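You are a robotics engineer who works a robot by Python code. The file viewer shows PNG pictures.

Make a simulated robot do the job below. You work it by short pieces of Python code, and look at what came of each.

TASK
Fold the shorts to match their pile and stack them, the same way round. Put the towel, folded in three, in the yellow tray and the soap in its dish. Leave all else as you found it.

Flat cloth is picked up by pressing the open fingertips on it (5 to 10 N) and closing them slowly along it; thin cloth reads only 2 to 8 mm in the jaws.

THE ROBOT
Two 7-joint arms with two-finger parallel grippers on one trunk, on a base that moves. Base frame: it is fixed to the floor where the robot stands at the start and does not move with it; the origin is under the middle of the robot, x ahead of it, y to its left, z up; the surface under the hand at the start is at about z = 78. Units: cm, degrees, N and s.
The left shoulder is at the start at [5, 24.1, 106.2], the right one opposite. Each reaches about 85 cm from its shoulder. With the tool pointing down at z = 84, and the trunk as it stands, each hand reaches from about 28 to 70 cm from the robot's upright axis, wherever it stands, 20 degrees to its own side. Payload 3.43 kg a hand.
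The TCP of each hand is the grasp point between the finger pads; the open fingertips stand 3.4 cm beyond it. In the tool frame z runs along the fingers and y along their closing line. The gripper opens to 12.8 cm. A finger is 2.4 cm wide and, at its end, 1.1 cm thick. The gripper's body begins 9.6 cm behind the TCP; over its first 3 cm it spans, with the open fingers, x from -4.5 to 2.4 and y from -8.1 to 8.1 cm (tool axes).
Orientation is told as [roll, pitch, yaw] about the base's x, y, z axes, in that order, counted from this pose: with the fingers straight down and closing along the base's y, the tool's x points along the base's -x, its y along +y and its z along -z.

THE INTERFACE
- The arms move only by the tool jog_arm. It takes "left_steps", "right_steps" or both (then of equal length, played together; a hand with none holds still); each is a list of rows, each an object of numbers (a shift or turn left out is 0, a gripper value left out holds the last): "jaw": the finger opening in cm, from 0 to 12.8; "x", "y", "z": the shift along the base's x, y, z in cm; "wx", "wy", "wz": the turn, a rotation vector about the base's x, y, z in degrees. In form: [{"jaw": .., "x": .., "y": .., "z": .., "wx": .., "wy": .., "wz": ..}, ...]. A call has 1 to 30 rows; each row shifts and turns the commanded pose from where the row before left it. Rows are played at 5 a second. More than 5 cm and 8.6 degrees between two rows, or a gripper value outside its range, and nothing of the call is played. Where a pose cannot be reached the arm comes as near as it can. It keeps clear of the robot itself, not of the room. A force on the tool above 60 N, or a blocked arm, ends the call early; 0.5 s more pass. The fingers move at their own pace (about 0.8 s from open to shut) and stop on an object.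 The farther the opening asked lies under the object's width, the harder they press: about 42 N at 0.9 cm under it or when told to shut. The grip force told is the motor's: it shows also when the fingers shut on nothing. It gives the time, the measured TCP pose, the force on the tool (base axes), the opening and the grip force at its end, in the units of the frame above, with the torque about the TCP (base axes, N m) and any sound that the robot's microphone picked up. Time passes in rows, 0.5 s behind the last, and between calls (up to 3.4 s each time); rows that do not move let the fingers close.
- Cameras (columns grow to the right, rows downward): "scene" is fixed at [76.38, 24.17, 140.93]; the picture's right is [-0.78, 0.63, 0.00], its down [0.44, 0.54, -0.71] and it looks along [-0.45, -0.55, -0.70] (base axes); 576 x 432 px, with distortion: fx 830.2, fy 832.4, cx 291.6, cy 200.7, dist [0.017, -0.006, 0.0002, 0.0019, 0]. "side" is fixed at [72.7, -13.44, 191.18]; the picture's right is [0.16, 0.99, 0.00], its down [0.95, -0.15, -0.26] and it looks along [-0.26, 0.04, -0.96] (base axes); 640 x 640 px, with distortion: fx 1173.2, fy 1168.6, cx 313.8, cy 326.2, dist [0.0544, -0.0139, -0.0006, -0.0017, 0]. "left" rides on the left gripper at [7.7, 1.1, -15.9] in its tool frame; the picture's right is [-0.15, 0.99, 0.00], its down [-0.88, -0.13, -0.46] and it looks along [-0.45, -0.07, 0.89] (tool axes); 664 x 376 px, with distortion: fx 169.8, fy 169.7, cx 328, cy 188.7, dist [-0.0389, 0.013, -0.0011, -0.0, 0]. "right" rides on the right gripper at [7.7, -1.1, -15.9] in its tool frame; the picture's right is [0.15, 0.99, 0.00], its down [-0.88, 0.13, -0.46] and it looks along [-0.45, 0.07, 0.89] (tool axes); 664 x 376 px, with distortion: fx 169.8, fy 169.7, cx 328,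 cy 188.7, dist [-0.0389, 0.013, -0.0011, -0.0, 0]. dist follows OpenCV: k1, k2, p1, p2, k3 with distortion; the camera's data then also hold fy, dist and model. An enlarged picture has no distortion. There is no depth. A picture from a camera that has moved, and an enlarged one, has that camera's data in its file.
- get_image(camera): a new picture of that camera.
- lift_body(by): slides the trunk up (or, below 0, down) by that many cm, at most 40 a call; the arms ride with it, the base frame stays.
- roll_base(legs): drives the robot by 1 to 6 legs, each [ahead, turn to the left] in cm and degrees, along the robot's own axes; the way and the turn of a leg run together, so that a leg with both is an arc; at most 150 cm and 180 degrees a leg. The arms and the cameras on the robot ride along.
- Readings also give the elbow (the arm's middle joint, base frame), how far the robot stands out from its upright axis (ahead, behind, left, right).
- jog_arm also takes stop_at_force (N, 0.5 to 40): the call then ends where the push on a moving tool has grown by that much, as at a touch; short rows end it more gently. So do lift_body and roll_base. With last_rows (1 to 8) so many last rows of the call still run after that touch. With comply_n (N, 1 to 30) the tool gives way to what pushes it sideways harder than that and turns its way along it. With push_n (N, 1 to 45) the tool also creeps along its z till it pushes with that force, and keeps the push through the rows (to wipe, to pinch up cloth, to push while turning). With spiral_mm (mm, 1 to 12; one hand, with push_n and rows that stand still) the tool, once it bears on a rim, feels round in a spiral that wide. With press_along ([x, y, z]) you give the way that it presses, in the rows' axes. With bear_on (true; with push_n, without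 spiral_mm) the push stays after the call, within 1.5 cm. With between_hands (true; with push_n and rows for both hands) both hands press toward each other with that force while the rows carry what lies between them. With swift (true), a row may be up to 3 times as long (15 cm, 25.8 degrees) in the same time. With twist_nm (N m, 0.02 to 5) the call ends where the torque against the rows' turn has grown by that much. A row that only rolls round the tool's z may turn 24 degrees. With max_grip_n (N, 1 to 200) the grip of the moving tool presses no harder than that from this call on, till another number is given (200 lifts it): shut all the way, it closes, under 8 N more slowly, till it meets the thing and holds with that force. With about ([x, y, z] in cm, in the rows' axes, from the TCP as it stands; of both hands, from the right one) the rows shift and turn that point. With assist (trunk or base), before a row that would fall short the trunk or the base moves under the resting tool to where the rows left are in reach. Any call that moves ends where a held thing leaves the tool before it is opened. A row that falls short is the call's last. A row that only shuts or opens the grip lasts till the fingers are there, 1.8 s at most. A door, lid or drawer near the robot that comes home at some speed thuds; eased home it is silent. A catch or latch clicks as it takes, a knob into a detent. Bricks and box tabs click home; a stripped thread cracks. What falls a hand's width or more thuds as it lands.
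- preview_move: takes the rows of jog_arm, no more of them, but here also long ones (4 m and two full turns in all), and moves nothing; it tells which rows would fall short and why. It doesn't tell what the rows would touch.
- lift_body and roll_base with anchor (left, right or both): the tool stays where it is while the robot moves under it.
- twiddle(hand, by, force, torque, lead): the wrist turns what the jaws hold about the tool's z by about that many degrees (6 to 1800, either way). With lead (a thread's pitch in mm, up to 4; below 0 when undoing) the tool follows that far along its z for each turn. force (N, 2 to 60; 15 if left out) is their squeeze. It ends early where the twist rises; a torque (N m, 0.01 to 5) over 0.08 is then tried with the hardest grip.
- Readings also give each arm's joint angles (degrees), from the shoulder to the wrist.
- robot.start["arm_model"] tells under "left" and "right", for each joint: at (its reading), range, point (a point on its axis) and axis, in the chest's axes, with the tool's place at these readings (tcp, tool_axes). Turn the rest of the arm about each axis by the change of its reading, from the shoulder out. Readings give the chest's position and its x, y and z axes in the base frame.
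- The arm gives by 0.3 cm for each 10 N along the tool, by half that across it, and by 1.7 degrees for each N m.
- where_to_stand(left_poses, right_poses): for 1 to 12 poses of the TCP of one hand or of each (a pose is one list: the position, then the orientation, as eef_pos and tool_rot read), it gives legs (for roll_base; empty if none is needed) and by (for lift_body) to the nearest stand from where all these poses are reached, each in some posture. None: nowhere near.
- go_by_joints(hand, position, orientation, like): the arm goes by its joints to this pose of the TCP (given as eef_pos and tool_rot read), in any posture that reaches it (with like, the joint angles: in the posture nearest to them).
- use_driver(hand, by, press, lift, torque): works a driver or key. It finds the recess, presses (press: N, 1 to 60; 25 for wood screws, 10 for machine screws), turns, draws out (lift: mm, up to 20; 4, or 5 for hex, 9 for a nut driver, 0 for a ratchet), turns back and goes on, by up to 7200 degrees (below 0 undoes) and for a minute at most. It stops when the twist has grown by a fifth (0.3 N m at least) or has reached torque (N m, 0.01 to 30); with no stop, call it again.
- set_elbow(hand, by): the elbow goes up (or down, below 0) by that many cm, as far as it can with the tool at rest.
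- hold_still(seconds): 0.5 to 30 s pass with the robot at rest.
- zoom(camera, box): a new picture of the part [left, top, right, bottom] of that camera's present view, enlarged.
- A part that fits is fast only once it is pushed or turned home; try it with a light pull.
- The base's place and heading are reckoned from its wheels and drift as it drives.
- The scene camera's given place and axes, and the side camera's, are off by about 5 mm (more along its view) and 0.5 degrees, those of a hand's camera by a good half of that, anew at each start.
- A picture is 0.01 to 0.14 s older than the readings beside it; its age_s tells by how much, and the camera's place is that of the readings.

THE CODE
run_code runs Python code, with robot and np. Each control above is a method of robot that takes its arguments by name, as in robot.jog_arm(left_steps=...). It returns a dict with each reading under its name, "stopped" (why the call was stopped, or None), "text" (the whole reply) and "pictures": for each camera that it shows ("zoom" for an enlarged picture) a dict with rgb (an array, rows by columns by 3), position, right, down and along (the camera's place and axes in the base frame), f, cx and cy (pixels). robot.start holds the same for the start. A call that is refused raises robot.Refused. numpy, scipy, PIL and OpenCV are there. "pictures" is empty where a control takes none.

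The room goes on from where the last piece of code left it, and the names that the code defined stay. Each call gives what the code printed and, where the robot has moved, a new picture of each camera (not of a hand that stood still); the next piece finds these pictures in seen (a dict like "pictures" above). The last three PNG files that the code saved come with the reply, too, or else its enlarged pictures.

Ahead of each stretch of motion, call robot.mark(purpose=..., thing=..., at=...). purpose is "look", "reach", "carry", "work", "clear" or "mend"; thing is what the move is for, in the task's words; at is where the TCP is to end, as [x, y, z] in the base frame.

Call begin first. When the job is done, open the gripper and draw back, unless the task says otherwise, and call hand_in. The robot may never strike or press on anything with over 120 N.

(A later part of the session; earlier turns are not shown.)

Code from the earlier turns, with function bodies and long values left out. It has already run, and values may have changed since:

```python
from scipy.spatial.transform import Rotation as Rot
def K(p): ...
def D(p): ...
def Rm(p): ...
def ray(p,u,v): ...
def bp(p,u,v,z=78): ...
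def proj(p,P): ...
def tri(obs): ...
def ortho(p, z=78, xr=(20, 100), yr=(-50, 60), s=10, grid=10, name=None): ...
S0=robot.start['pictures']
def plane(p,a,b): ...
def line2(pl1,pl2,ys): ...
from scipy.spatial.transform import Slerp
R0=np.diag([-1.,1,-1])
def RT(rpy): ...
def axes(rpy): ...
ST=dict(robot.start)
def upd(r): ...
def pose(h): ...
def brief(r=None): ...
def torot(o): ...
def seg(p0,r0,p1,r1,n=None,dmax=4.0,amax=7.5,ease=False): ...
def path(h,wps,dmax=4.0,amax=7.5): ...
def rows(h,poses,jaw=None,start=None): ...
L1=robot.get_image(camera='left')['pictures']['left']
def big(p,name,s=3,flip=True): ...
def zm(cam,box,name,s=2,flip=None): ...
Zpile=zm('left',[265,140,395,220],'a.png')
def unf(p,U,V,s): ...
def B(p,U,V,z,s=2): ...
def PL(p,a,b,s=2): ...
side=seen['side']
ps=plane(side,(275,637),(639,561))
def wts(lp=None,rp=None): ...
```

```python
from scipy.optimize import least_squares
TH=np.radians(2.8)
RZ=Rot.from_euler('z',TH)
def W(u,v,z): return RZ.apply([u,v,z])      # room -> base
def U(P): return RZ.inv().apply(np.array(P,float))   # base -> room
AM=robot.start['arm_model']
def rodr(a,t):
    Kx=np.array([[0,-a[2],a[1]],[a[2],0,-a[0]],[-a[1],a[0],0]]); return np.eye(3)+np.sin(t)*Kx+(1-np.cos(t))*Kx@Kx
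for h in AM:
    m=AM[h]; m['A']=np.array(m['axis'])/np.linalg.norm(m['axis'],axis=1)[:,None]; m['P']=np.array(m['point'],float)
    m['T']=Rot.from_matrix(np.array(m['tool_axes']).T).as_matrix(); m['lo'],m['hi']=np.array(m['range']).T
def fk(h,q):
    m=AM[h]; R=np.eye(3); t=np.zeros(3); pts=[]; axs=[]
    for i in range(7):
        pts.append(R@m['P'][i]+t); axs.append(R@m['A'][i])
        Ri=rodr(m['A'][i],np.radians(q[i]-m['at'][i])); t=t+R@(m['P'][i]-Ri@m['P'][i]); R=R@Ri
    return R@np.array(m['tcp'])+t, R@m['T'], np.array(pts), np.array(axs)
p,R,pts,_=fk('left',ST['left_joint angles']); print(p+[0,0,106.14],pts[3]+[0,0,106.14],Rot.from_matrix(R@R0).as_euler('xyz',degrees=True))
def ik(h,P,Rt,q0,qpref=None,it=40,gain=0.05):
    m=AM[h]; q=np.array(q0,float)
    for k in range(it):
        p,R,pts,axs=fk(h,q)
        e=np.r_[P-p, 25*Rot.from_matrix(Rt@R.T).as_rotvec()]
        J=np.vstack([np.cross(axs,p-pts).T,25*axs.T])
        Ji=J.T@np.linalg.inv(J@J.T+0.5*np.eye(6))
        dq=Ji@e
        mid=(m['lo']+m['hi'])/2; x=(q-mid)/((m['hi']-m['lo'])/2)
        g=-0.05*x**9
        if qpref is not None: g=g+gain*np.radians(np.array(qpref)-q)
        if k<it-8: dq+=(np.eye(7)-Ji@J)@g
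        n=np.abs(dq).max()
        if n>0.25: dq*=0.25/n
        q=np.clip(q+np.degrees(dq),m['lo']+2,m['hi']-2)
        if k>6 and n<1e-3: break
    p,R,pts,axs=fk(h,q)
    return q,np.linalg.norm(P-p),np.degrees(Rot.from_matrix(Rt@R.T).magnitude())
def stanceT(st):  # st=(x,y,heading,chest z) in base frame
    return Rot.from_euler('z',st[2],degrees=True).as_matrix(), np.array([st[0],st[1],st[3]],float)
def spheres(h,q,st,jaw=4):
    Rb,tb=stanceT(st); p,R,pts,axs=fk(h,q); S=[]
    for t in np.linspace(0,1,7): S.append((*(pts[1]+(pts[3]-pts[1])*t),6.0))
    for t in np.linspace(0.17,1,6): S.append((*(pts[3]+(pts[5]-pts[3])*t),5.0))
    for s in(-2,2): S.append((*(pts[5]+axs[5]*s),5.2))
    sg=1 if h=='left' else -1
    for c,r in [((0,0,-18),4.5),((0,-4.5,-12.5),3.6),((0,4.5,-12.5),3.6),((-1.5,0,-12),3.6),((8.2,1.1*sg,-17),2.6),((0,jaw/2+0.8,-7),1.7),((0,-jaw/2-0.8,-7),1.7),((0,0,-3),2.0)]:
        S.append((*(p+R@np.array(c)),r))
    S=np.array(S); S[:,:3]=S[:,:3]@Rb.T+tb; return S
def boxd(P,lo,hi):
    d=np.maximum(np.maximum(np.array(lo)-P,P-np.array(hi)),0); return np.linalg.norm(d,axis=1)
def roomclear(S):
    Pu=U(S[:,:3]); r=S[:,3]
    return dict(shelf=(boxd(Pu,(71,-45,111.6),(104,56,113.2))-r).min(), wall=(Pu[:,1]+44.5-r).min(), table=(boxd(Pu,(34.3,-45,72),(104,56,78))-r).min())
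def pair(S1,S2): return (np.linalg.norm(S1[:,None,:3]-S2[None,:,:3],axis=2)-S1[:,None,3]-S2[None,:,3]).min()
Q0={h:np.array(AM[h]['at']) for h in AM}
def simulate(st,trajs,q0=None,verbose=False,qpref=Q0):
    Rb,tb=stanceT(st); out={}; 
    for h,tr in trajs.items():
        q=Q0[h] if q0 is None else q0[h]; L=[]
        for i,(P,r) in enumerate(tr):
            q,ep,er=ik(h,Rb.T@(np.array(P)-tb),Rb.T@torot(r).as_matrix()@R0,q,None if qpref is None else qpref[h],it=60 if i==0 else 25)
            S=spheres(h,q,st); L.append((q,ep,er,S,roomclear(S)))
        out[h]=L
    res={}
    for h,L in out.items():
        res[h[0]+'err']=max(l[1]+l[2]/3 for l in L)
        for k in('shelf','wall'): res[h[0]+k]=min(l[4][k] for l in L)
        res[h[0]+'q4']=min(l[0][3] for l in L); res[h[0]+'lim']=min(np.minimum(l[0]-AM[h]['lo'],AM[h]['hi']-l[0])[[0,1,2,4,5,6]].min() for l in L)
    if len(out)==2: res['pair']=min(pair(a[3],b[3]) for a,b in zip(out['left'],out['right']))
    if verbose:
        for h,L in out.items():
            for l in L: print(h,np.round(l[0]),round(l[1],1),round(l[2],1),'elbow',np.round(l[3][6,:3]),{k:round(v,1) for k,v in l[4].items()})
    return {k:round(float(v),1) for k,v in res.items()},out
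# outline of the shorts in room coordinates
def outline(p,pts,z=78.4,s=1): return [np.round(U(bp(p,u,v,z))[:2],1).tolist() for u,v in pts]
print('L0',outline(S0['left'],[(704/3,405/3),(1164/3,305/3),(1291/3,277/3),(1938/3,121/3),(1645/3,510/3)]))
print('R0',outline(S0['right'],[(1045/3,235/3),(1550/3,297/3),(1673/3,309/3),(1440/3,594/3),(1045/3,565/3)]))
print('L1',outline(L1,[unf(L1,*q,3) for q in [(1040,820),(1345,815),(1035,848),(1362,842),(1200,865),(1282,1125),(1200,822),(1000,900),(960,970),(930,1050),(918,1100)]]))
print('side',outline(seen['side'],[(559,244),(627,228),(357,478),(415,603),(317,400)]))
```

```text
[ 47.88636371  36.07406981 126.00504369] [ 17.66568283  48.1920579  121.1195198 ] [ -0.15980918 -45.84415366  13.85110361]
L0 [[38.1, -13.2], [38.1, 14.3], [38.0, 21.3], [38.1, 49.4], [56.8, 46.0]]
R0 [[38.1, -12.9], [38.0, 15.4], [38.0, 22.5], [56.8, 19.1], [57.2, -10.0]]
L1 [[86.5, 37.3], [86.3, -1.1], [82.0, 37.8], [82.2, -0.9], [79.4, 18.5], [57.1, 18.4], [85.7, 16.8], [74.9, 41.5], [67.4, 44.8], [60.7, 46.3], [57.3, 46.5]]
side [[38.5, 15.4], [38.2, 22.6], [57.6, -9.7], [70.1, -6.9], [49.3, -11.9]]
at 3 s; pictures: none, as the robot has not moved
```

```python
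def RU(pitch=0,yaw=0,roll=0): return RZ*RT([roll,pitch,yaw])   # orientation given in room axes
def tcp_from_tip(tip,r): return np.array(tip)-3.4*(r.as_matrix()@R0)[:,2]
def arc(u,v0,v1,H,r0,r1,n=9,z0=78.4):
    sl=Slerp([0,1],Rot.concatenate([r0,r1])); out=[]
    for t in np.linspace(0,1,n):
        a=np.pi*t; v=(v0+v1)/2+(v0-v1)/2*np.cos(a); r=sl((1-np.cos(a))/2)
        out.append((tcp_from_tip(W(u,v,z0+H*np.sin(a)),r),r))
    return out
import itertools,time
t0=time.time(); res=[]
for u0,v0,hd,cz in itertools.product((10,14),(8,14,20),(10,20,30,40),(106,)):
    b=W(u0,v0,0); st=(b[0],b[1],hd+2.8,cz)
    tr={'right':arc(80,37,-0.5,13,RU(-48,15),RU(-48,0),n=5),'left':arc(42,47.5,-11,20,RU(0,0),RU(0,0,-25),n=5)}
    r_,_=simulate(st,tr); print((u0,v0,hd,cz),r_)
print(time.time()-t0)
```

```text
(10, 8, 10, 106) {'rerr': 71.6, 'rshelf': -4.6, 'rwall': 23.6, 'rq4': 4.0, 'rlim': 2.0, 'lerr': 0.0, 'lshelf': 22.2, 'lwall': 32.5, 'lq4': 92.7, 'llim': 9.9, 'pair': -5.4}
(10, 8, 20, 106) {'rerr': 0.0, 'rshelf': 4.4, 'rwall': 10.6, 'rq4': 35.8, 'rlim': 9.9, 'lerr': 0.0, 'lshelf': 22.2, 'lwall': 32.5, 'lq4': 84.3, 'llim': 2.6, 'pair': 6.0}
(10, 8, 30, 106) {'rerr': 0.0, 'rshelf': 4.4, 'rwall': 10.2, 'rq4': 58.6, 'rlim': 14.9, 'lerr': 11.1, 'lshelf': 20.5, 'lwall': 39.1, 'lq4': 78.2, 'llim': 2.0, 'pair': 3.3}
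(10, 8, 40, 106) {'rerr': 0.0, 'rshelf': 4.4, 'rwall': 10.3, 'rq4': 74.6, 'rlim': 12.5, 'lerr': 20.7, 'lshelf': 20.6, 'lwall': 44.8, 'lq4': 75.9, 'llim': 2.0, 'pair': 3.6}
(10, 14, 10, 106) {'rerr': 0.0, 'rshelf': 4.4, 'rwall': 12.8, 'rq4': 38.5, 'rlim': 6.9, 'lerr': 0.7, 'lshelf': 22.2, 'lwall': 32.8, 'lq4': 79.5, 'llim': 2.0, 'pair': 3.9}
(10, 14, 20, 106) {'rerr': 0.0, 'rshelf': 4.4, 'rwall': 12.0, 'rq4': 59.7, 'rlim': 16.4, 'lerr': 13.2, 'lshelf': 19.0, 'lwall': 39.8, 'lq4': 73.5, 'llim': 2.0, 'pair': 1.6}
(10, 14, 30, 106) {'rerr': 0.0, 'rshelf': 4.4, 'rwall': 11.7, 'rq4': 75.4, 'rlim': 14.1, 'lerr': 23.1, 'lshelf': 18.3, 'lwall': 45.1, 'lq4': 71.6, 'llim': 2.0, 'pair': 1.8}
(10, 14, 40, 106) {'rerr': 0.0, 'rshelf': 4.4, 'rwall': 12.1, 'rq4': 88.4, 'rlim': 11.8, 'lerr': 31.2, 'lshelf': 19.3, 'lwall': 51.2, 'lq4': 71.6, 'llim': 2.0, 'pair': 5.3}
(10, 20, 10, 106) {'rerr': 0.0, 'rshelf': 4.4, 'rwall': 14.9, 'rq4': 59.6, 'rlim': 19.7, 'lerr': 15.4, 'lshelf': 17.3, 'lwall': 40.1, 'lq4': 66.8, 'llim': 2.0, 'pair': -0.3}
(10, 20, 20, 106) {'rerr': 0.0, 'rshelf': 4.4, 'rwall': 14.2, 'rq4': 75.0, 'rlim': 17.0, 'lerr': 25.9, 'lshelf': 15.9, 'lwall': 45.7, 'lq4': 65.3, 'llim': 2.0, 'pair': 0.3}
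(10, 20, 30, 106) {'rerr': 0.0, 'rshelf': 4.4, 'rwall': 14.3, 'rq4': 88.1, 'rlim': 14.8, 'lerr': 34.2, 'lshelf': 16.2, 'lwall': 52.1, 'lq4': 66.7, 'llim': 2.0, 'pair': 3.7}
(10, 20, 40, 106) {'rerr': 0.0, 'rshelf': 4.4, 'rwall': 15.1, 'rq4': 99.5, 'rlim': 13.2, 'lerr': 41.1, 'lshelf': 17.6, 'lwall': 57.7, 'lq4': 66.8, 'llim': 2.0, 'pair': 7.6}
(14, 8, 10, 106) {'rerr': 10.9, 'rshelf': 4.4, 'rwall': 10.3, 'rq4': 28.0, 'rlim': 2.0, 'lerr': 0.0, 'lshelf': 20.0, 'lwall': 32.5, 'lq4': 99.9, 'llim': 9.8, 'pair': 6.1}
(14, 8, 20, 106) {'rerr': 0.0, 'rshelf': 4.4, 'rwall': 9.6, 'rq4': 50.8, 'rlim': 14.0, 'lerr': 0.0, 'lshelf': 22.2, 'lwall': 32.5, 'lq4': 92.7, 'llim': 3.3, 'pair': 6.2}
(14, 8, 30, 106) {'rerr': 0.0, 'rshelf': 4.3, 'rwall': 9.4, 'rq4': 68.1, 'rlim': 12.5, 'lerr': 8.9, 'lshelf': 20.7, 'lwall': 37.5, 'lq4': 87.1, 'llim': 2.0, 'pair': 3.4}
(14, 8, 40, 106) {'rerr': 0.0, 'rshelf': 1.4, 'rwall': 9.6, 'rq4': 82.2, 'rlim': 9.7, 'lerr': 17.7, 'lshelf': 20.3, 'lwall': 42.4, 'lq4': 84.5, 'llim': 2.0, 'pair': 2.8}
(14, 14, 10, 106) {'rerr': 0.0, 'rshelf': 4.4, 'rwall': 11.3, 'rq4': 54.1, 'rlim': 11.4, 'lerr': 0.8, 'lshelf': 19.9, 'lwall': 32.8, 'lq4': 86.9, 'llim': 2.0, 'pair': 5.3}
(14, 14, 20, 106) {'rerr': 0.0, 'rshelf': 4.4, 'rwall': 10.7, 'rq4': 70.1, 'rlim': 13.6, 'lerr': 11.9, 'lshelf': 19.0, 'lwall': 38.6, 'lq4': 81.7, 'llim': 2.0, 'pair': 1.8}
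(14, 14, 30, 106) {'rerr': 0.0, 'rshelf': 4.0, 'rwall': 10.7, 'rq4': 83.7, 'rlim': 11.0, 'lerr': 21.0, 'lshelf': 18.0, 'lwall': 43.3, 'lq4': 79.8, 'llim': 2.0, 'pair': 0.8}
(14, 14, 40, 106) {'rerr': 0.0, 'rshelf': 1.3, 'rwall': 11.1, 'rq4': 95.7, 'rlim': 8.2, 'lerr': 28.5, 'lshelf': 18.4, 'lwall': 48.3, 'lq4': 80.3, 'llim': 2.0, 'pair': 4.7}
(14, 20, 10, 106) {'rerr': 0.0, 'rshelf': 4.4, 'rwall': 13.2, 'rq4': 71.0, 'rlim': 16.3, 'lerr': 14.8, 'lshelf': 17.2, 'lwall': 39.4, 'lq4': 74.5, 'llim': 2.0, 'pair': -0.3}
(14, 20, 20, 106) {'rerr': 0.0, 'rshelf': 4.4, 'rwall': 12.8, 'rq4': 84.2, 'rlim': 13.7, 'lerr': 24.4, 'lshelf': 15.6, 'lwall': 44.4, 'lq4': 73.1, 'llim': 2.0, 'pair': -0.9}
(14, 20, 30, 106) {'rerr': 0.0, 'rshelf': 4.4, 'rwall': 13.1, 'rq4': 96.0, 'rlim': 11.1, 'lerr': 32.3, 'lshelf': 15.3, 'lwall': 49.6, 'lq4': 74.3, 'llim': 2.0, 'pair': 3.0}
(14, 20, 40, 106) {'rerr': 0.0, 'rshelf': 2.4, 'rwall': 14.0, 'rq4': 106.8, 'rlim': 9.5, 'lerr': 38.9, 'lshelf': 15.8, 'lwall': 54.3, 'lq4': 74.6, 'llim': 2.0, 'pair': 5.3}
1.1043567657470703
at 3 s; pictures: none, as the robot has not moved
```

```python
for hd,dist,cz in itertools.product((20,24,28),(15,17),(100,106,111)):
    st=(dist*np.cos(np.radians(hd)),-0.2+dist*np.sin(np.radians(hd)),hd,cz)
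    for yaw0 in (10,):
        tr={'right':arc(80,36.5,0,13,RU(-48,yaw0),RU(-48,0),n=7),'left':arc(42,46.5,-10,20,RU(0,0),RU(0,0,-15),n=7)}
        r_,_=simulate(st,tr); print((hd,dist,cz,yaw0),r_)
Ze=zm('side',[300,380,460,540],'a.png',s=2)
Zf=zm('left',[190,60,340,125],'b.png',s=2)
```

```text
(20, 15, 100, 10) {'rerr': 9.9, 'rshelf': 4.5, 'rwall': 9.2, 'rq4': 24.7, 'rlim': 2.0, 'lerr': 0.0, 'lshelf': 21.8, 'lwall': 30.7, 'lq4': 95.6, 'llim': 3.7, 'pair': 4.2}
(20, 15, 106, 10) {'rerr': 15.9, 'rshelf': 4.5, 'rwall': 9.9, 'rq4': 16.8, 'rlim': 2.0, 'lerr': 0.0, 'lshelf': 21.8, 'lwall': 30.7, 'lq4': 96.2, 'llim': 6.4, 'pair': 5.6}
(20, 15, 111, 10) {'rerr': 88.6, 'rshelf': -2.0, 'rwall': 21.2, 'rq4': 4.0, 'rlim': 2.0, 'lerr': 0.0, 'lshelf': 21.9, 'lwall': 30.7, 'lq4': 94.9, 'llim': 6.7, 'pair': -3.1}
(20, 17, 100, 10) {'rerr': 3.4, 'rshelf': 4.5, 'rwall': 9.0, 'rq4': 35.9, 'rlim': 2.0, 'lerr': 0.0, 'lshelf': 21.6, 'lwall': 30.7, 'lq4': 97.9, 'llim': 4.0, 'pair': 3.2}
(20, 17, 106, 10) {'rerr': 6.3, 'rshelf': 4.5, 'rwall': 9.6, 'rq4': 31.4, 'rlim': 2.0, 'lerr': 0.0, 'lshelf': 20.5, 'lwall': 30.7, 'lq4': 98.4, 'llim': 5.1, 'pair': 4.7}
(20, 17, 111, 10) {'rerr': 11.0, 'rshelf': 4.5, 'rwall': 10.4, 'rq4': 24.4, 'rlim': 2.0, 'lerr': 0.0, 'lshelf': 20.1, 'lwall': 30.7, 'lq4': 97.2, 'llim': 5.4, 'pair': 5.5}
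(24, 15, 100, 10) {'rerr': 0.0, 'rshelf': 4.5, 'rwall': 9.1, 'rq4': 40.1, 'rlim': 7.0, 'lerr': 1.3, 'lshelf': 21.8, 'lwall': 31.3, 'lq4': 90.2, 'llim': 2.0, 'pair': 3.6}
(24, 15, 106, 10) {'rerr': 0.0, 'rshelf': 4.5, 'rwall': 9.8, 'rq4': 35.3, 'rlim': 4.9, 'lerr': 1.3, 'lshelf': 21.8, 'lwall': 31.3, 'lq4': 90.7, 'llim': 2.0, 'pair': 4.1}
(24, 15, 111, 10) {'rerr': 1.6, 'rshelf': 4.5, 'rwall': 10.7, 'rq4': 26.0, 'rlim': 2.0, 'lerr': 0.9, 'lshelf': 21.8, 'lwall': 31.1, 'lq4': 89.5, 'llim': 2.0, 'pair': 5.0}
(24, 17, 100, 10) {'rerr': 0.0, 'rshelf': 4.5, 'rwall': 8.9, 'rq4': 49.6, 'rlim': 10.4, 'lerr': 2.7, 'lshelf': 21.5, 'lwall': 31.9, 'lq4': 92.4, 'llim': 2.0, 'pair': 3.3}
(24, 17, 106, 10) {'rerr': 0.0, 'rshelf': 4.5, 'rwall': 9.6, 'rq4': 45.9, 'rlim': 8.7, 'lerr': 2.8, 'lshelf': 21.5, 'lwall': 32.0, 'lq4': 93.0, 'llim': 2.0, 'pair': 3.2}
(24, 17, 111, 10) {'rerr': 0.0, 'rshelf': 4.5, 'rwall': 10.5, 'rq4': 39.5, 'rlim': 6.1, 'lerr': 2.3, 'lshelf': 21.8, 'lwall': 31.8, 'lq4': 91.7, 'llim': 2.0, 'pair': 4.2}
(28, 15, 100, 10) {'rerr': 0.0, 'rshelf': 4.5, 'rwall': 9.1, 'rq4': 52.3, 'rlim': 17.2, 'lerr': 7.3, 'lshelf': 19.7, 'lwall': 34.4, 'lq4': 85.1, 'llim': 2.0, 'pair': 3.1}
(28, 15, 106, 10) {'rerr': 0.0, 'rshelf': 4.5, 'rwall': 9.8, 'rq4': 48.8, 'rlim': 14.7, 'lerr': 7.6, 'lshelf': 19.9, 'lwall': 34.4, 'lq4': 86.0, 'llim': 2.0, 'pair': 3.0}
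(28, 15, 111, 10) {'rerr': 0.0, 'rshelf': 4.5, 'rwall': 10.7, 'rq4': 42.9, 'rlim': 8.3, 'lerr': 7.2, 'lshelf': 20.4, 'lwall': 34.4, 'lq4': 84.7, 'llim': 2.0, 'pair': 3.9}
(28, 17, 100, 10) {'rerr': 0.0, 'rshelf': 4.5, 'rwall': 8.9, 'rq4': 60.1, 'rlim': 19.8, 'lerr': 8.6, 'lshelf': 19.1, 'lwall': 34.8, 'lq4': 87.3, 'llim': 2.0, 'pair': 2.4}
(28, 17, 106, 10) {'rerr': 0.0, 'rshelf': 4.4, 'rwall': 9.6, 'rq4': 57.0, 'rlim': 13.5, 'lerr': 8.9, 'lshelf': 19.3, 'lwall': 35.0, 'lq4': 88.3, 'llim': 2.0, 'pair': 2.5}
(28, 17, 111, 10) {'rerr': 0.0, 'rshelf': 4.1, 'rwall': 10.6, 'rq4': 52.0, 'rlim': 6.7, 'lerr': 8.5, 'lshelf': 20.0, 'lwall': 35.1, 'lq4': 86.9, 'llim': 2.0, 'pair': 3.4}
at 3 s; pictures: a.png, b.png
```

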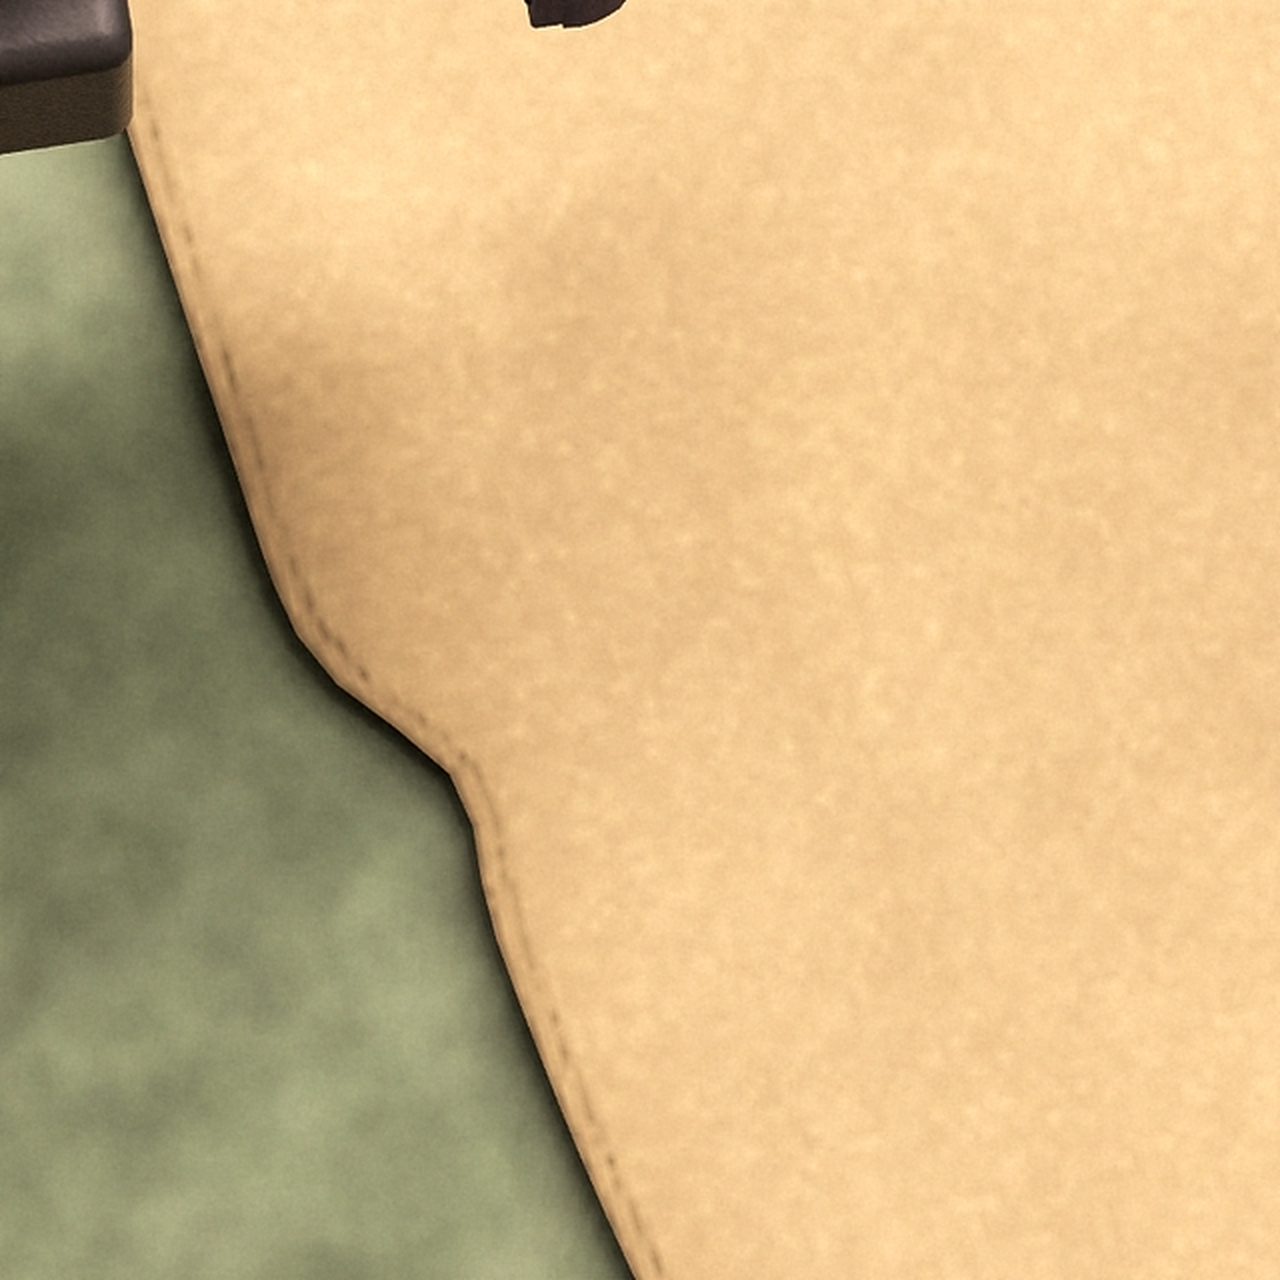

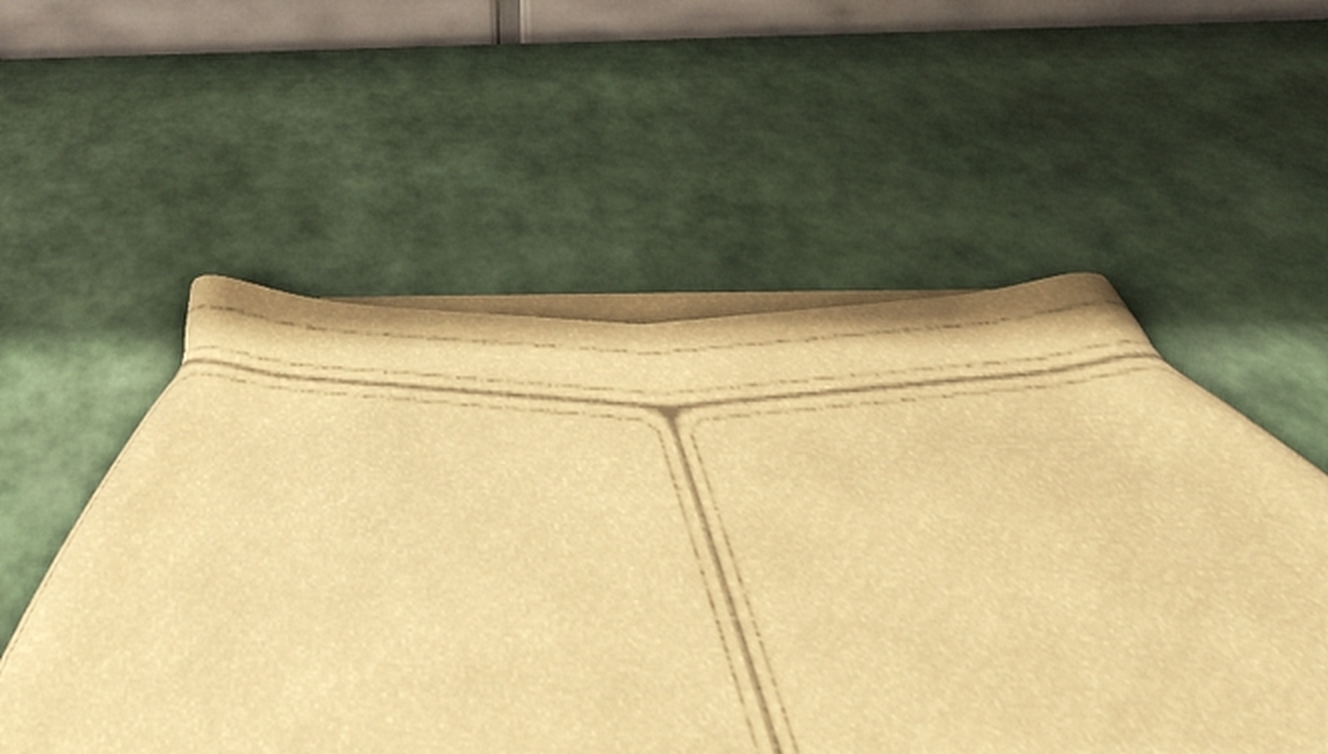

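```python
for hd,dist,cz in [(21,16.5,106),(23,16,106)]:
    st=(dist*np.cos(np.radians(hd)),-0.2+dist*np.sin(np.radians(hd)),hd,cz)
    for yaw0,pit,lr,lp in itertools.product((15,25),(-45,-52),(-20,-30),(0,)):
        tr={'right':arc(80,36.5,0,13,RU(pit,yaw0),RU(-48,0),n=7),'left':arc(43,46.5,-10,20,RU(0,0),RU(lp,0,lr),n=7)}
        r_,_=simulate(st,tr); print((hd,dist,cz,yaw0,pit,lr,lp),r_)
st=(16*np.cos(np.radians(22)),-0.2+16*np.sin(np.radians(22)),22,106)
tr={'right':arc(80,36.5,0,13,RU(-48,20),RU(-48,0),n=7),'left':arc(43,46.5,-10,20,RU(0,0),RU(0,0,-25),n=7)}
print(simulate(st,tr,verbose=True)[0])
```

```text
(21, 16.5, 106, 15, -45, -20, 0) {'rerr': 0.0, 'rshelf': 3.5, 'rwall': 9.6, 'rq4': 36.6, 'rlim': 3.5, 'lerr': 0.0, 'lshelf': 20.8, 'lwall': 32.1, 'lq4': 98.9, 'llim': 8.3, 'pair': 5.8}
(21, 16.5, 106, 15, -45, -30, 0) {'rerr': 0.0, 'rshelf': 3.5, 'rwall': 9.6, 'rq4': 36.6, 'rlim': 3.5, 'lerr': 0.0, 'lshelf': 20.8, 'lwall': 35.0, 'lq4': 105.9, 'llim': 11.3, 'pair': 5.3}
(21, 16.5, 106, 15, -52, -20, 0) {'rerr': 0.0, 'rshelf': 5.1, 'rwall': 9.6, 'rq4': 44.6, 'rlim': 5.8, 'lerr': 0.0, 'lshelf': 20.8, 'lwall': 32.1, 'lq4': 98.9, 'llim': 8.3, 'pair': 5.7}
(21, 16.5, 106, 15, -52, -30, 0) {'rerr': 0.0, 'rshelf': 5.1, 'rwall': 9.6, 'rq4': 44.6, 'rlim': 5.8, 'lerr': 0.0, 'lshelf': 20.8, 'lwall': 35.0, 'lq4': 105.9, 'llim': 11.3, 'pair': 5.3}
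(21, 16.5, 106, 25, -45, -20, 0) {'rerr': 0.0, 'rshelf': 2.9, 'rwall': 9.6, 'rq4': 48.0, 'rlim': 11.9, 'lerr': 0.0, 'lshelf': 20.8, 'lwall': 32.1, 'lq4': 98.9, 'llim': 8.3, 'pair': 5.8}
(21, 16.5, 106, 25, -45, -30, 0) {'rerr': 0.0, 'rshelf': 2.9, 'rwall': 9.6, 'rq4': 48.0, 'rlim': 11.9, 'lerr': 0.0, 'lshelf': 20.8, 'lwall': 35.0, 'lq4': 105.9, 'llim': 11.3, 'pair': 5.3}
(21, 16.5, 106, 25, -52, -20, 0) {'rerr': 0.0, 'rshelf': 4.8, 'rwall': 9.6, 'rq4': 55.4, 'rlim': 14.4, 'lerr': 0.0, 'lshelf': 20.8, 'lwall': 32.1, 'lq4': 98.9, 'llim': 8.3, 'pair': 5.6}
(21, 16.5, 106, 25, -52, -30, 0) {'rerr': 0.0, 'rshelf': 4.8, 'rwall': 9.6, 'rq4': 55.4, 'rlim': 14.4, 'lerr': 0.0, 'lshelf': 20.8, 'lwall': 35.0, 'lq4': 105.9, 'llim': 11.3, 'pair': 5.3}
(23, 16, 106, 15, -45, -20, 0) {'rerr': 0.0, 'rshelf': 3.5, 'rwall': 9.7, 'rq4': 41.4, 'rlim': 8.2, 'lerr': 0.0, 'lshelf': 20.8, 'lwall': 32.1, 'lq4': 95.6, 'llim': 5.9, 'pair': 5.6}
(23, 16, 106, 15, -45, -30, 0) {'rerr': 0.0, 'rshelf': 3.5, 'rwall': 9.7, 'rq4': 41.4, 'rlim': 8.2, 'lerr': 0.0, 'lshelf': 20.8, 'lwall': 35.0, 'lq4': 102.6, 'llim': 11.6, 'pair': 5.3}
(23, 16, 106, 15, -52, -20, 0) {'rerr': 0.0, 'rshelf': 5.1, 'rwall': 9.7, 'rq4': 48.6, 'rlim': 10.0, 'lerr': 0.0, 'lshelf': 20.8, 'lwall': 32.1, 'lq4': 95.6, 'llim': 5.9, 'pair': 5.6}
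(23, 16, 106, 15, -52, -30, 0) {'rerr': 0.0, 'rshelf': 5.1, 'rwall': 9.7, 'rq4': 48.6, 'rlim': 10.0, 'lerr': 0.0, 'lshelf': 20.8, 'lwall': 35.0, 'lq4': 102.6, 'llim': 11.6, 'pair': 5.3}
(23, 16, 106, 25, -45, -20, 0) {'rerr': 0.0, 'rshelf': 2.9, 'rwall': 9.7, 'rq4': 51.5, 'rlim': 15.5, 'lerr': 0.0, 'lshelf': 20.8, 'lwall': 32.1, 'lq4': 95.6, 'llim': 5.9, 'pair': 5.7}
(23, 16, 106, 25, -45, -30, 0) {'rerr': 0.0, 'rshelf': 2.9, 'rwall': 9.7, 'rq4': 51.5, 'rlim': 15.5, 'lerr': 0.0, 'lshelf': 20.8, 'lwall': 35.0, 'lq4': 102.6, 'llim': 11.6, 'pair': 5.3}
(23, 16, 106, 25, -52, -20, 0) {'rerr': 0.0, 'rshelf': 4.8, 'rwall': 9.7, 'rq4': 58.4, 'rlim': 15.5, 'lerr': 0.0, 'lshelf': 20.8, 'lwall': 32.1, 'lq4': 95.6, 'llim': 5.9, 'pair': 5.6}
(23, 16, 106, 25, -52, -30, 0) {'rerr': 0.0, 'rshelf': 4.8, 'rwall': 9.7, 'rq4': 58.4, 'rlim': 15.5, 'lerr': 0.0, 'lshelf': 20.8, 'lwall': 35.0, 'lq4': 102.6, 'llim': 11.6, 'pair': 5.3}
right [  87.  -12. -108.   48. -129.   56. -100.] 0.0 0.0 elbow [ 53.   4. 104.] {'shelf': np.float64(10.9), 'wall': np.float64(22.4), 'table': np.float64(2.7)}
right [  95.   -5. -105.   59. -126.   63. -100.] 0.0 0.0 elbow [ 55.   1. 108.] {'shelf': np.float64(6.0), 'wall': np.float64(22.4), 'table': np.float64(9.2)}
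right [ 100.    6. -102.   76. -125.   72.  -96.] 0.0 0.0 elbow [ 57.  -5. 111.] {'shelf': np.float64(4.1), 'wall': np.float64(22.4), 'table': np.float64(13.9)}
right [ 102.   21. -100.   93. -127.   79.  -93.] 0.0 0.0 elbow [ 59. -12. 112.] {'shelf': np.float64(4.2), 'wall': np.float64(22.4), 'table': np.float64(15.7)}
right [ 100.   35.  -99.  106. -131.   82.  -89.] 0.0 0.0 elbow [ 59. -20. 110.] {'shelf': np.float64(4.7), 'wall': np.float64(16.0), 'table': np.float64(13.9)}
right [  94.   45. -101.  113. -139.   81.  -86.] 0.0 0.0 elbow [ 58. -25. 107.] {'shelf': np.float64(6.9), 'wall': np.float64(10.9), 'table': np.float64(9.2)}
right [  86.   47. -104.  113. -148.   78.  -82.] 0.0 0.0 elbow [ 57. -26. 104.] {'shelf': np.float64(10.8), 'wall': np.float64(9.7), 'table': np.float64(2.7)}
left [  86.   66.  -87.  117.  -91.   91. -149.] 0.0 0.0 elbow [ 13.  61. 105.] {'shelf': np.float64(22.5), 'wall': np.float64(68.0), 'table': np.float64(4.8)}
left [  97.   62.  -80.  117.  -78.  102. -142.] 0.0 0.0 elbow [ 16.  61. 108.] {'shelf': np.float64(21.7), 'wall': np.float64(68.0), 'table': np.float64(14.8)}
left [ 104.   48.  -74.  116.  -65.  104. -125.] 0.0 0.0 elbow [ 22.  58. 112.] {'shelf': np.float64(22.7), 'wall': np.float64(68.0), 'table': np.float64(22.1)}
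left [ 106.   28.  -70.  114.  -61.   97. -106.] 0.0 0.0 elbow [ 31.  52. 114.] {'shelf': np.float64(22.9), 'wall': np.float64(58.2), 'table': np.float64(24.6)}
left [102.   8. -71. 110. -70.  86. -93.] 0.0 0.0 elbow [ 38.  43. 113.] {'shelf': np.float64(22.0), 'wall': np.float64(45.9), 'table': np.float64(21.8)}
left [ 93.  -7. -79. 104. -86.  77. -87.] 0.0 0.0 elbow [ 41.  36. 108.] {'shelf': np.float64(20.8), 'wall': np.float64(36.8), 'table': np.float64(14.3)}
left [  80.  -12.  -89.  101. -101.   70.  -87.] 0.0 0.0 elbow [ 41.  33. 101.] {'shelf': np.float64(22.2), 'wall': np.float64(33.5), 'table': np.float64(4.2)}
{'rerr': 0.0, 'rshelf': 4.1, 'rwall': 9.7, 'rq4': 47.7, 'rlim': 11.0, 'lerr': 0.0, 'lshelf': 20.8, 'lwall': 33.5, 'lq4': 100.7, 'llim': 10.9, 'pair': 5.4}
at 3 s; pictures: none, as the robot has not moved
```

```python
robot.mark(purpose='reach',thing='shorts, left side seam at hem and waist',at=list(W(43,46.5,82)))
r=robot.roll_base(legs=[[0,22]]); brief(r)
def cur_st(): 
    x,y,h=ST['robot x, y, heading']; return (x,y,h,ST['chest position'][2])
def cur_q(): return {h:np.array(ST[h+'_joint angles']) for h in AM}
hd=ST['robot x, y, heading'][2]; dv=16*np.array([np.cos(np.radians(hd)),np.sin(np.radians(hd)),0])
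rB=RU(-48,20); rA=RU(0,0)
preB=tcp_from_tip(W(77,34,87),rB)-dv; preA=tcp_from_tip(W(43,46,91),rA)-dv
pl=path('left',[(preA,rA,11)]); pr=path('right',[(preB,rB,11)])
print(preA,preB)
print(simulate(cur_st(),{'left':pl,'right':pr},q0=cur_q())[0])
print(robot.preview_move(left_steps=rows('left',pl),right_steps=rows('right',pr))['text'])
```

```text
t=4.7 stopped=None base=[0.22, -0.01, 21.5] chest=[0.02, -0.02, 106.14] out=[55.0, 28.0, 54.0, 43.0]
  left: [31.27, 51.2, 125.98] [-0.1, -45.8, 36.0] F=[-1.1, 0.4, 0.5] open=12.79 grip=0.0 elbow=[-1.3, 51.3, 121.2] q=[139.0, 54.3, -83.3, 91.0, -95.8, 106.0, -134.7]
  right: [51.36, 6.79, 93.7] [0.2, -0.2, 21.7] F=[1.0, -0.4, 0.0] open=12.79 grip=0.0 elbow=[43.9, -22.0, 112.7] q=[103.2, 27.6, -89.0, 84.4, -79.1, 98.0, -122.4]
[25.81489341 42.18160279 94.4       ] [58.03123469 30.87768863 89.27504406]
{'lerr': 0.0, 'lshelf': 37.1, 'lwall': 62.9, 'lq4': 94.5, 'llim': 4.4, 'rerr': 0.0, 'rshelf': 13.6, 'rwall': 15.4, 'rq4': 67.9, 'rlim': 19.1, 'pair': 11.5}
every row is in reach
at 5 s; pictures: scene, right, left, side
```

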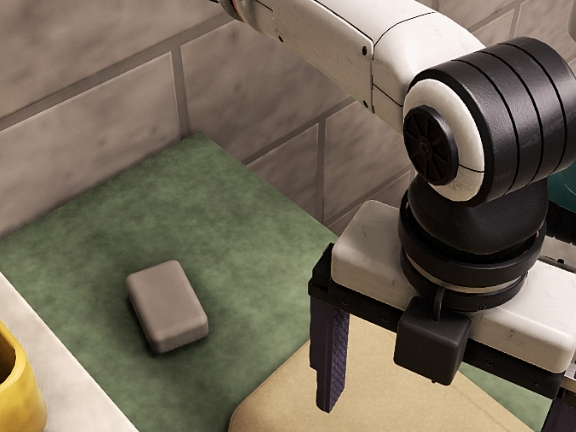

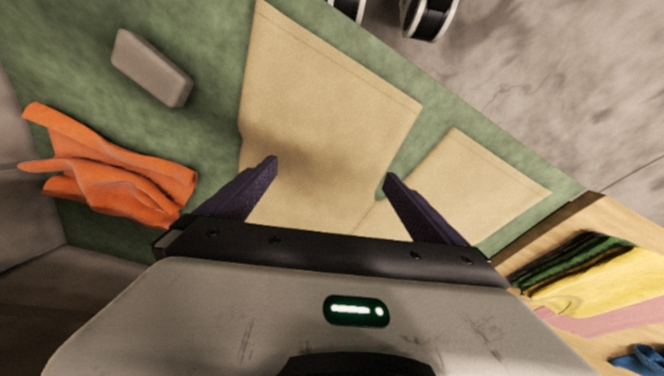

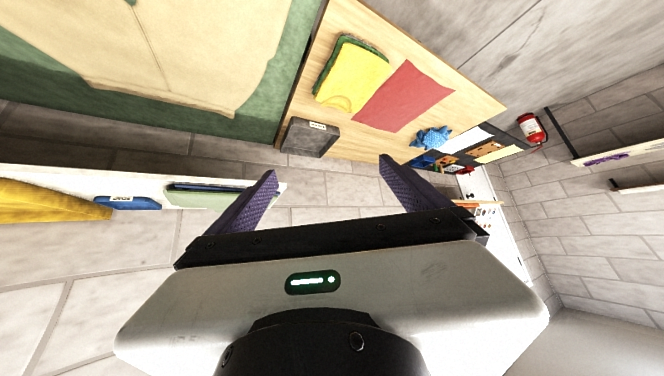

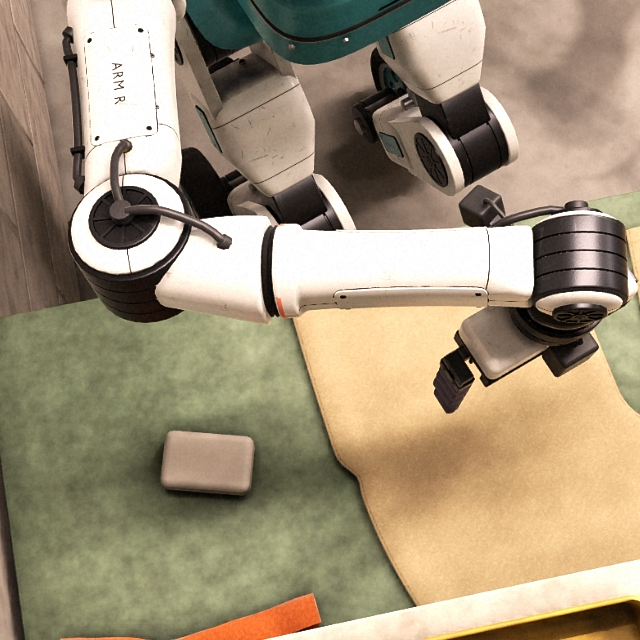

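```python
L2=seen['left']; R2=seen['right']
Zpile2=zm('left',[155,160,295,230],'a.png')
Zdish=zm('left',[70,170,190,235],'b.png')
Zred2=zm('left',[290,10,520,170],'c.png')
```

```text
at 5 s; pictures: a.png, b.png, c.png
```

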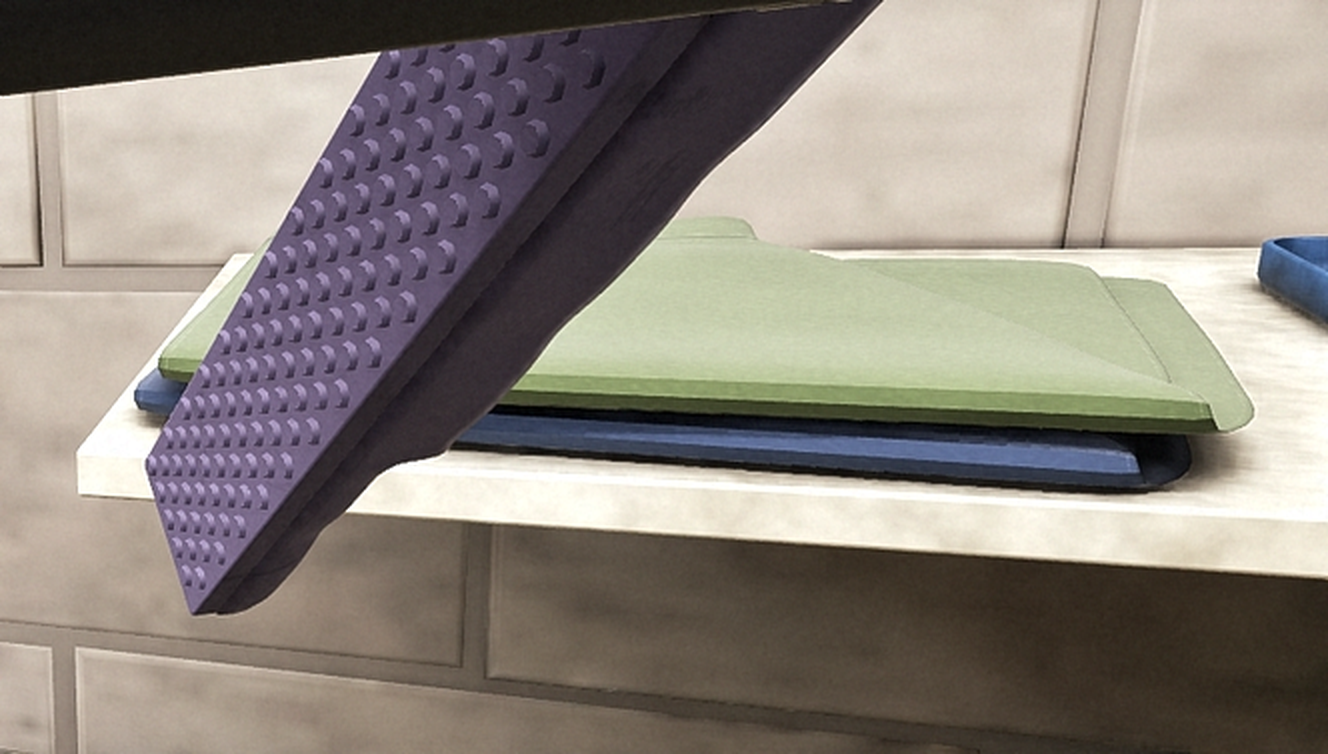

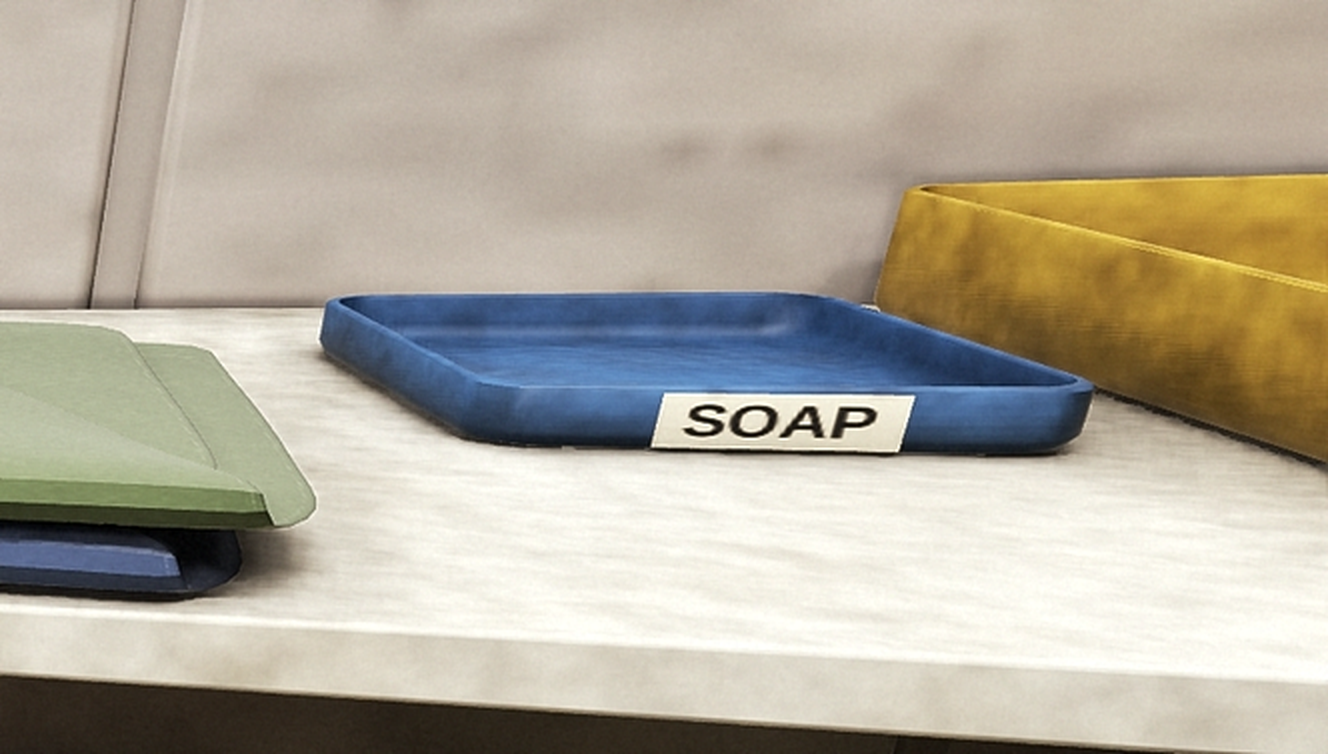

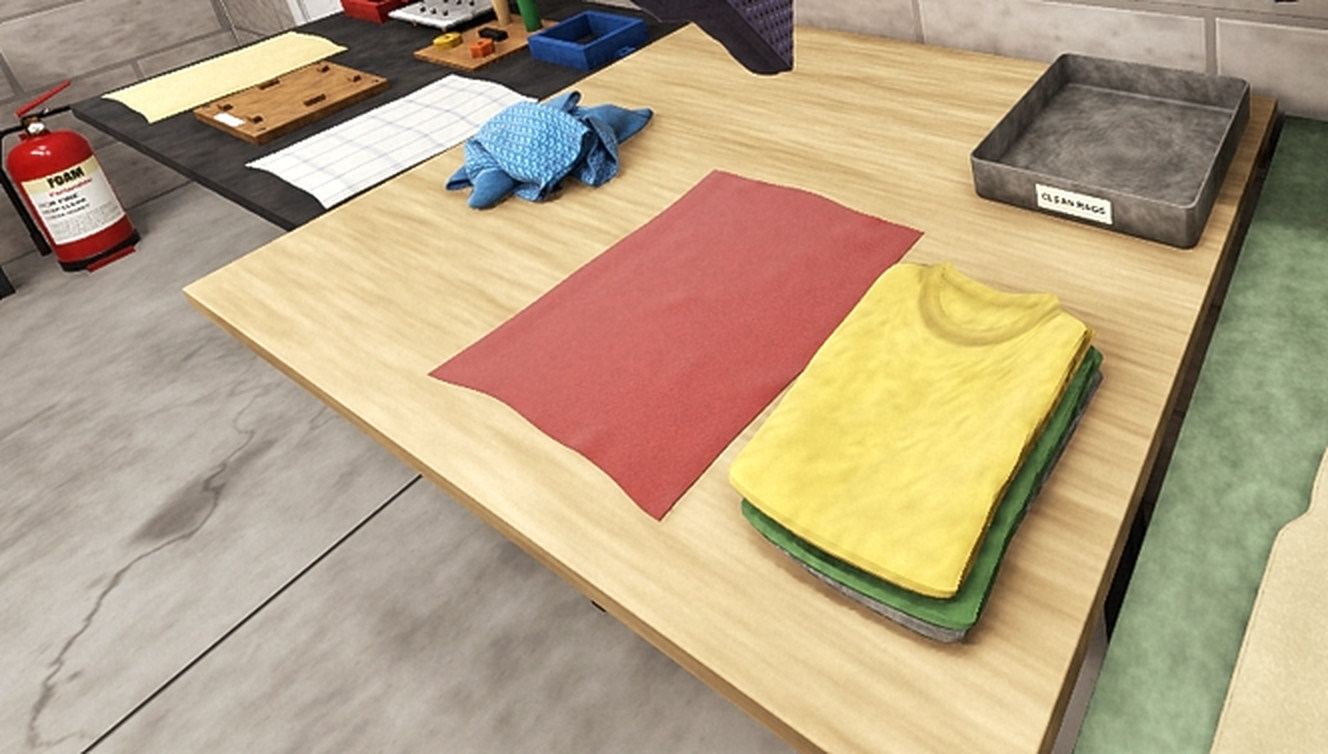

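```python
def T2(*obs):
    X,e=tri([(p,*unf(p,U_,V_,2)) for p,U_,V_ in obs]); return np.round(U(X),1),e
print('shelf FL corner',T2((Zpile,32,553),(Zpile2,77,455)))
print('waist right corner',T2((Zpile,822,175),(Zpile2,748,219)))
print('hem corner upper',T2((Zpile,1087,212),(Zpile2,1091,267)))
print('hem corner lower',T2((Zpile,1142,224),(Zpile2,1166,283)))
print('fold right top',T2((Zpile,1118,386),(Zpile2,1208,403)))
print('fold right bottom',T2((Zpile,1135,413),(Zpile2,1221,430)))
for z in (116,116.5): print('fold left',np.round(U(B(Zpile2,160,358,z)),1))
print('dish', [np.round(U(B(Zdish,*q,113.2)),1) for q in [(470,440),(1060,455),(322,345)]], [np.round(U(B(Zdish,*q,115)),1) for q in [(480,385),(1090,385),(325,300),(810,294)]])
robot.mark(purpose='reach',thing='shorts, left side seam at hem and waist',at=list(W(43,46.5,82)))
r=robot.jog_arm(left_steps=rows('left',pl,jaw=4.5),right_steps=rows('right',pr,jaw=4.5)); brief(r)
```

```text
shelf FL corner (array([ 71. ,  55.1, 113.4]), [0.15, 0.15])
waist right corner (array([ 97.4,  33.1, 116.1]), [0.03, 0.03])
hem corner upper (array([ 90.8,  23.3, 115.5]), [0.04, 0.04])
hem corner lower (array([ 89.7,  21.5, 115.2]), [0.06, 0.06])
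fold right top (array([ 71.4,  25.4, 116.3]), [0.06, 0.06])
fold right bottom (array([ 71.5,  25. , 115.5]), [0.03, 0.03])
fold left [ 74.   52.7 116. ]
fold left [ 72.2  52.3 116.5]
dish [array([ 87.4,  16.4, 113.2]), array([ 87.1,   6.1, 113.2]), array([ 99. ,  16.2, 113.2])] [array([ 86.4,  16.8, 115. ]), array([ 87.,   6., 115.]), array([ 97.5,  16.8, 115. ]), array([ 97.9,   6.1, 115. ])]
t=8.1 stopped=None base=[0.22, -0.01, 21.5] chest=[0.0, 0.01, 106.19] out=[69.0, 28.0, 58.0, 30.0]
  left: [25.68, 42.23, 94.37] [0.0, -0.2, 2.8] F=[-1.0, 1.3, 2.8] open=4.49 grip=0.1 elbow=[-1.1, 54.7, 111.7] q=[111.6, 64.3, -93.2, 113.5, -74.9, 100.9, -148.5]
  right: [58.08, 30.86, 89.32] [-0.3, -48.1, 23.0] F=[-0.8, 0.6, -0.4] open=4.54 grip=0.0 elbow=[40.6, -5.61, 109.7] q=[97.3, -3.6, -103.0, 67.8, -126.5, 67.7, -97.5]
  >> left joints allow a turn about the tool's z of: [20.0, -320.0] | right joints allow a turn about the tool's z of: [290.0, -80.0]
at 8 s; pictures: scene, right, left, side
```

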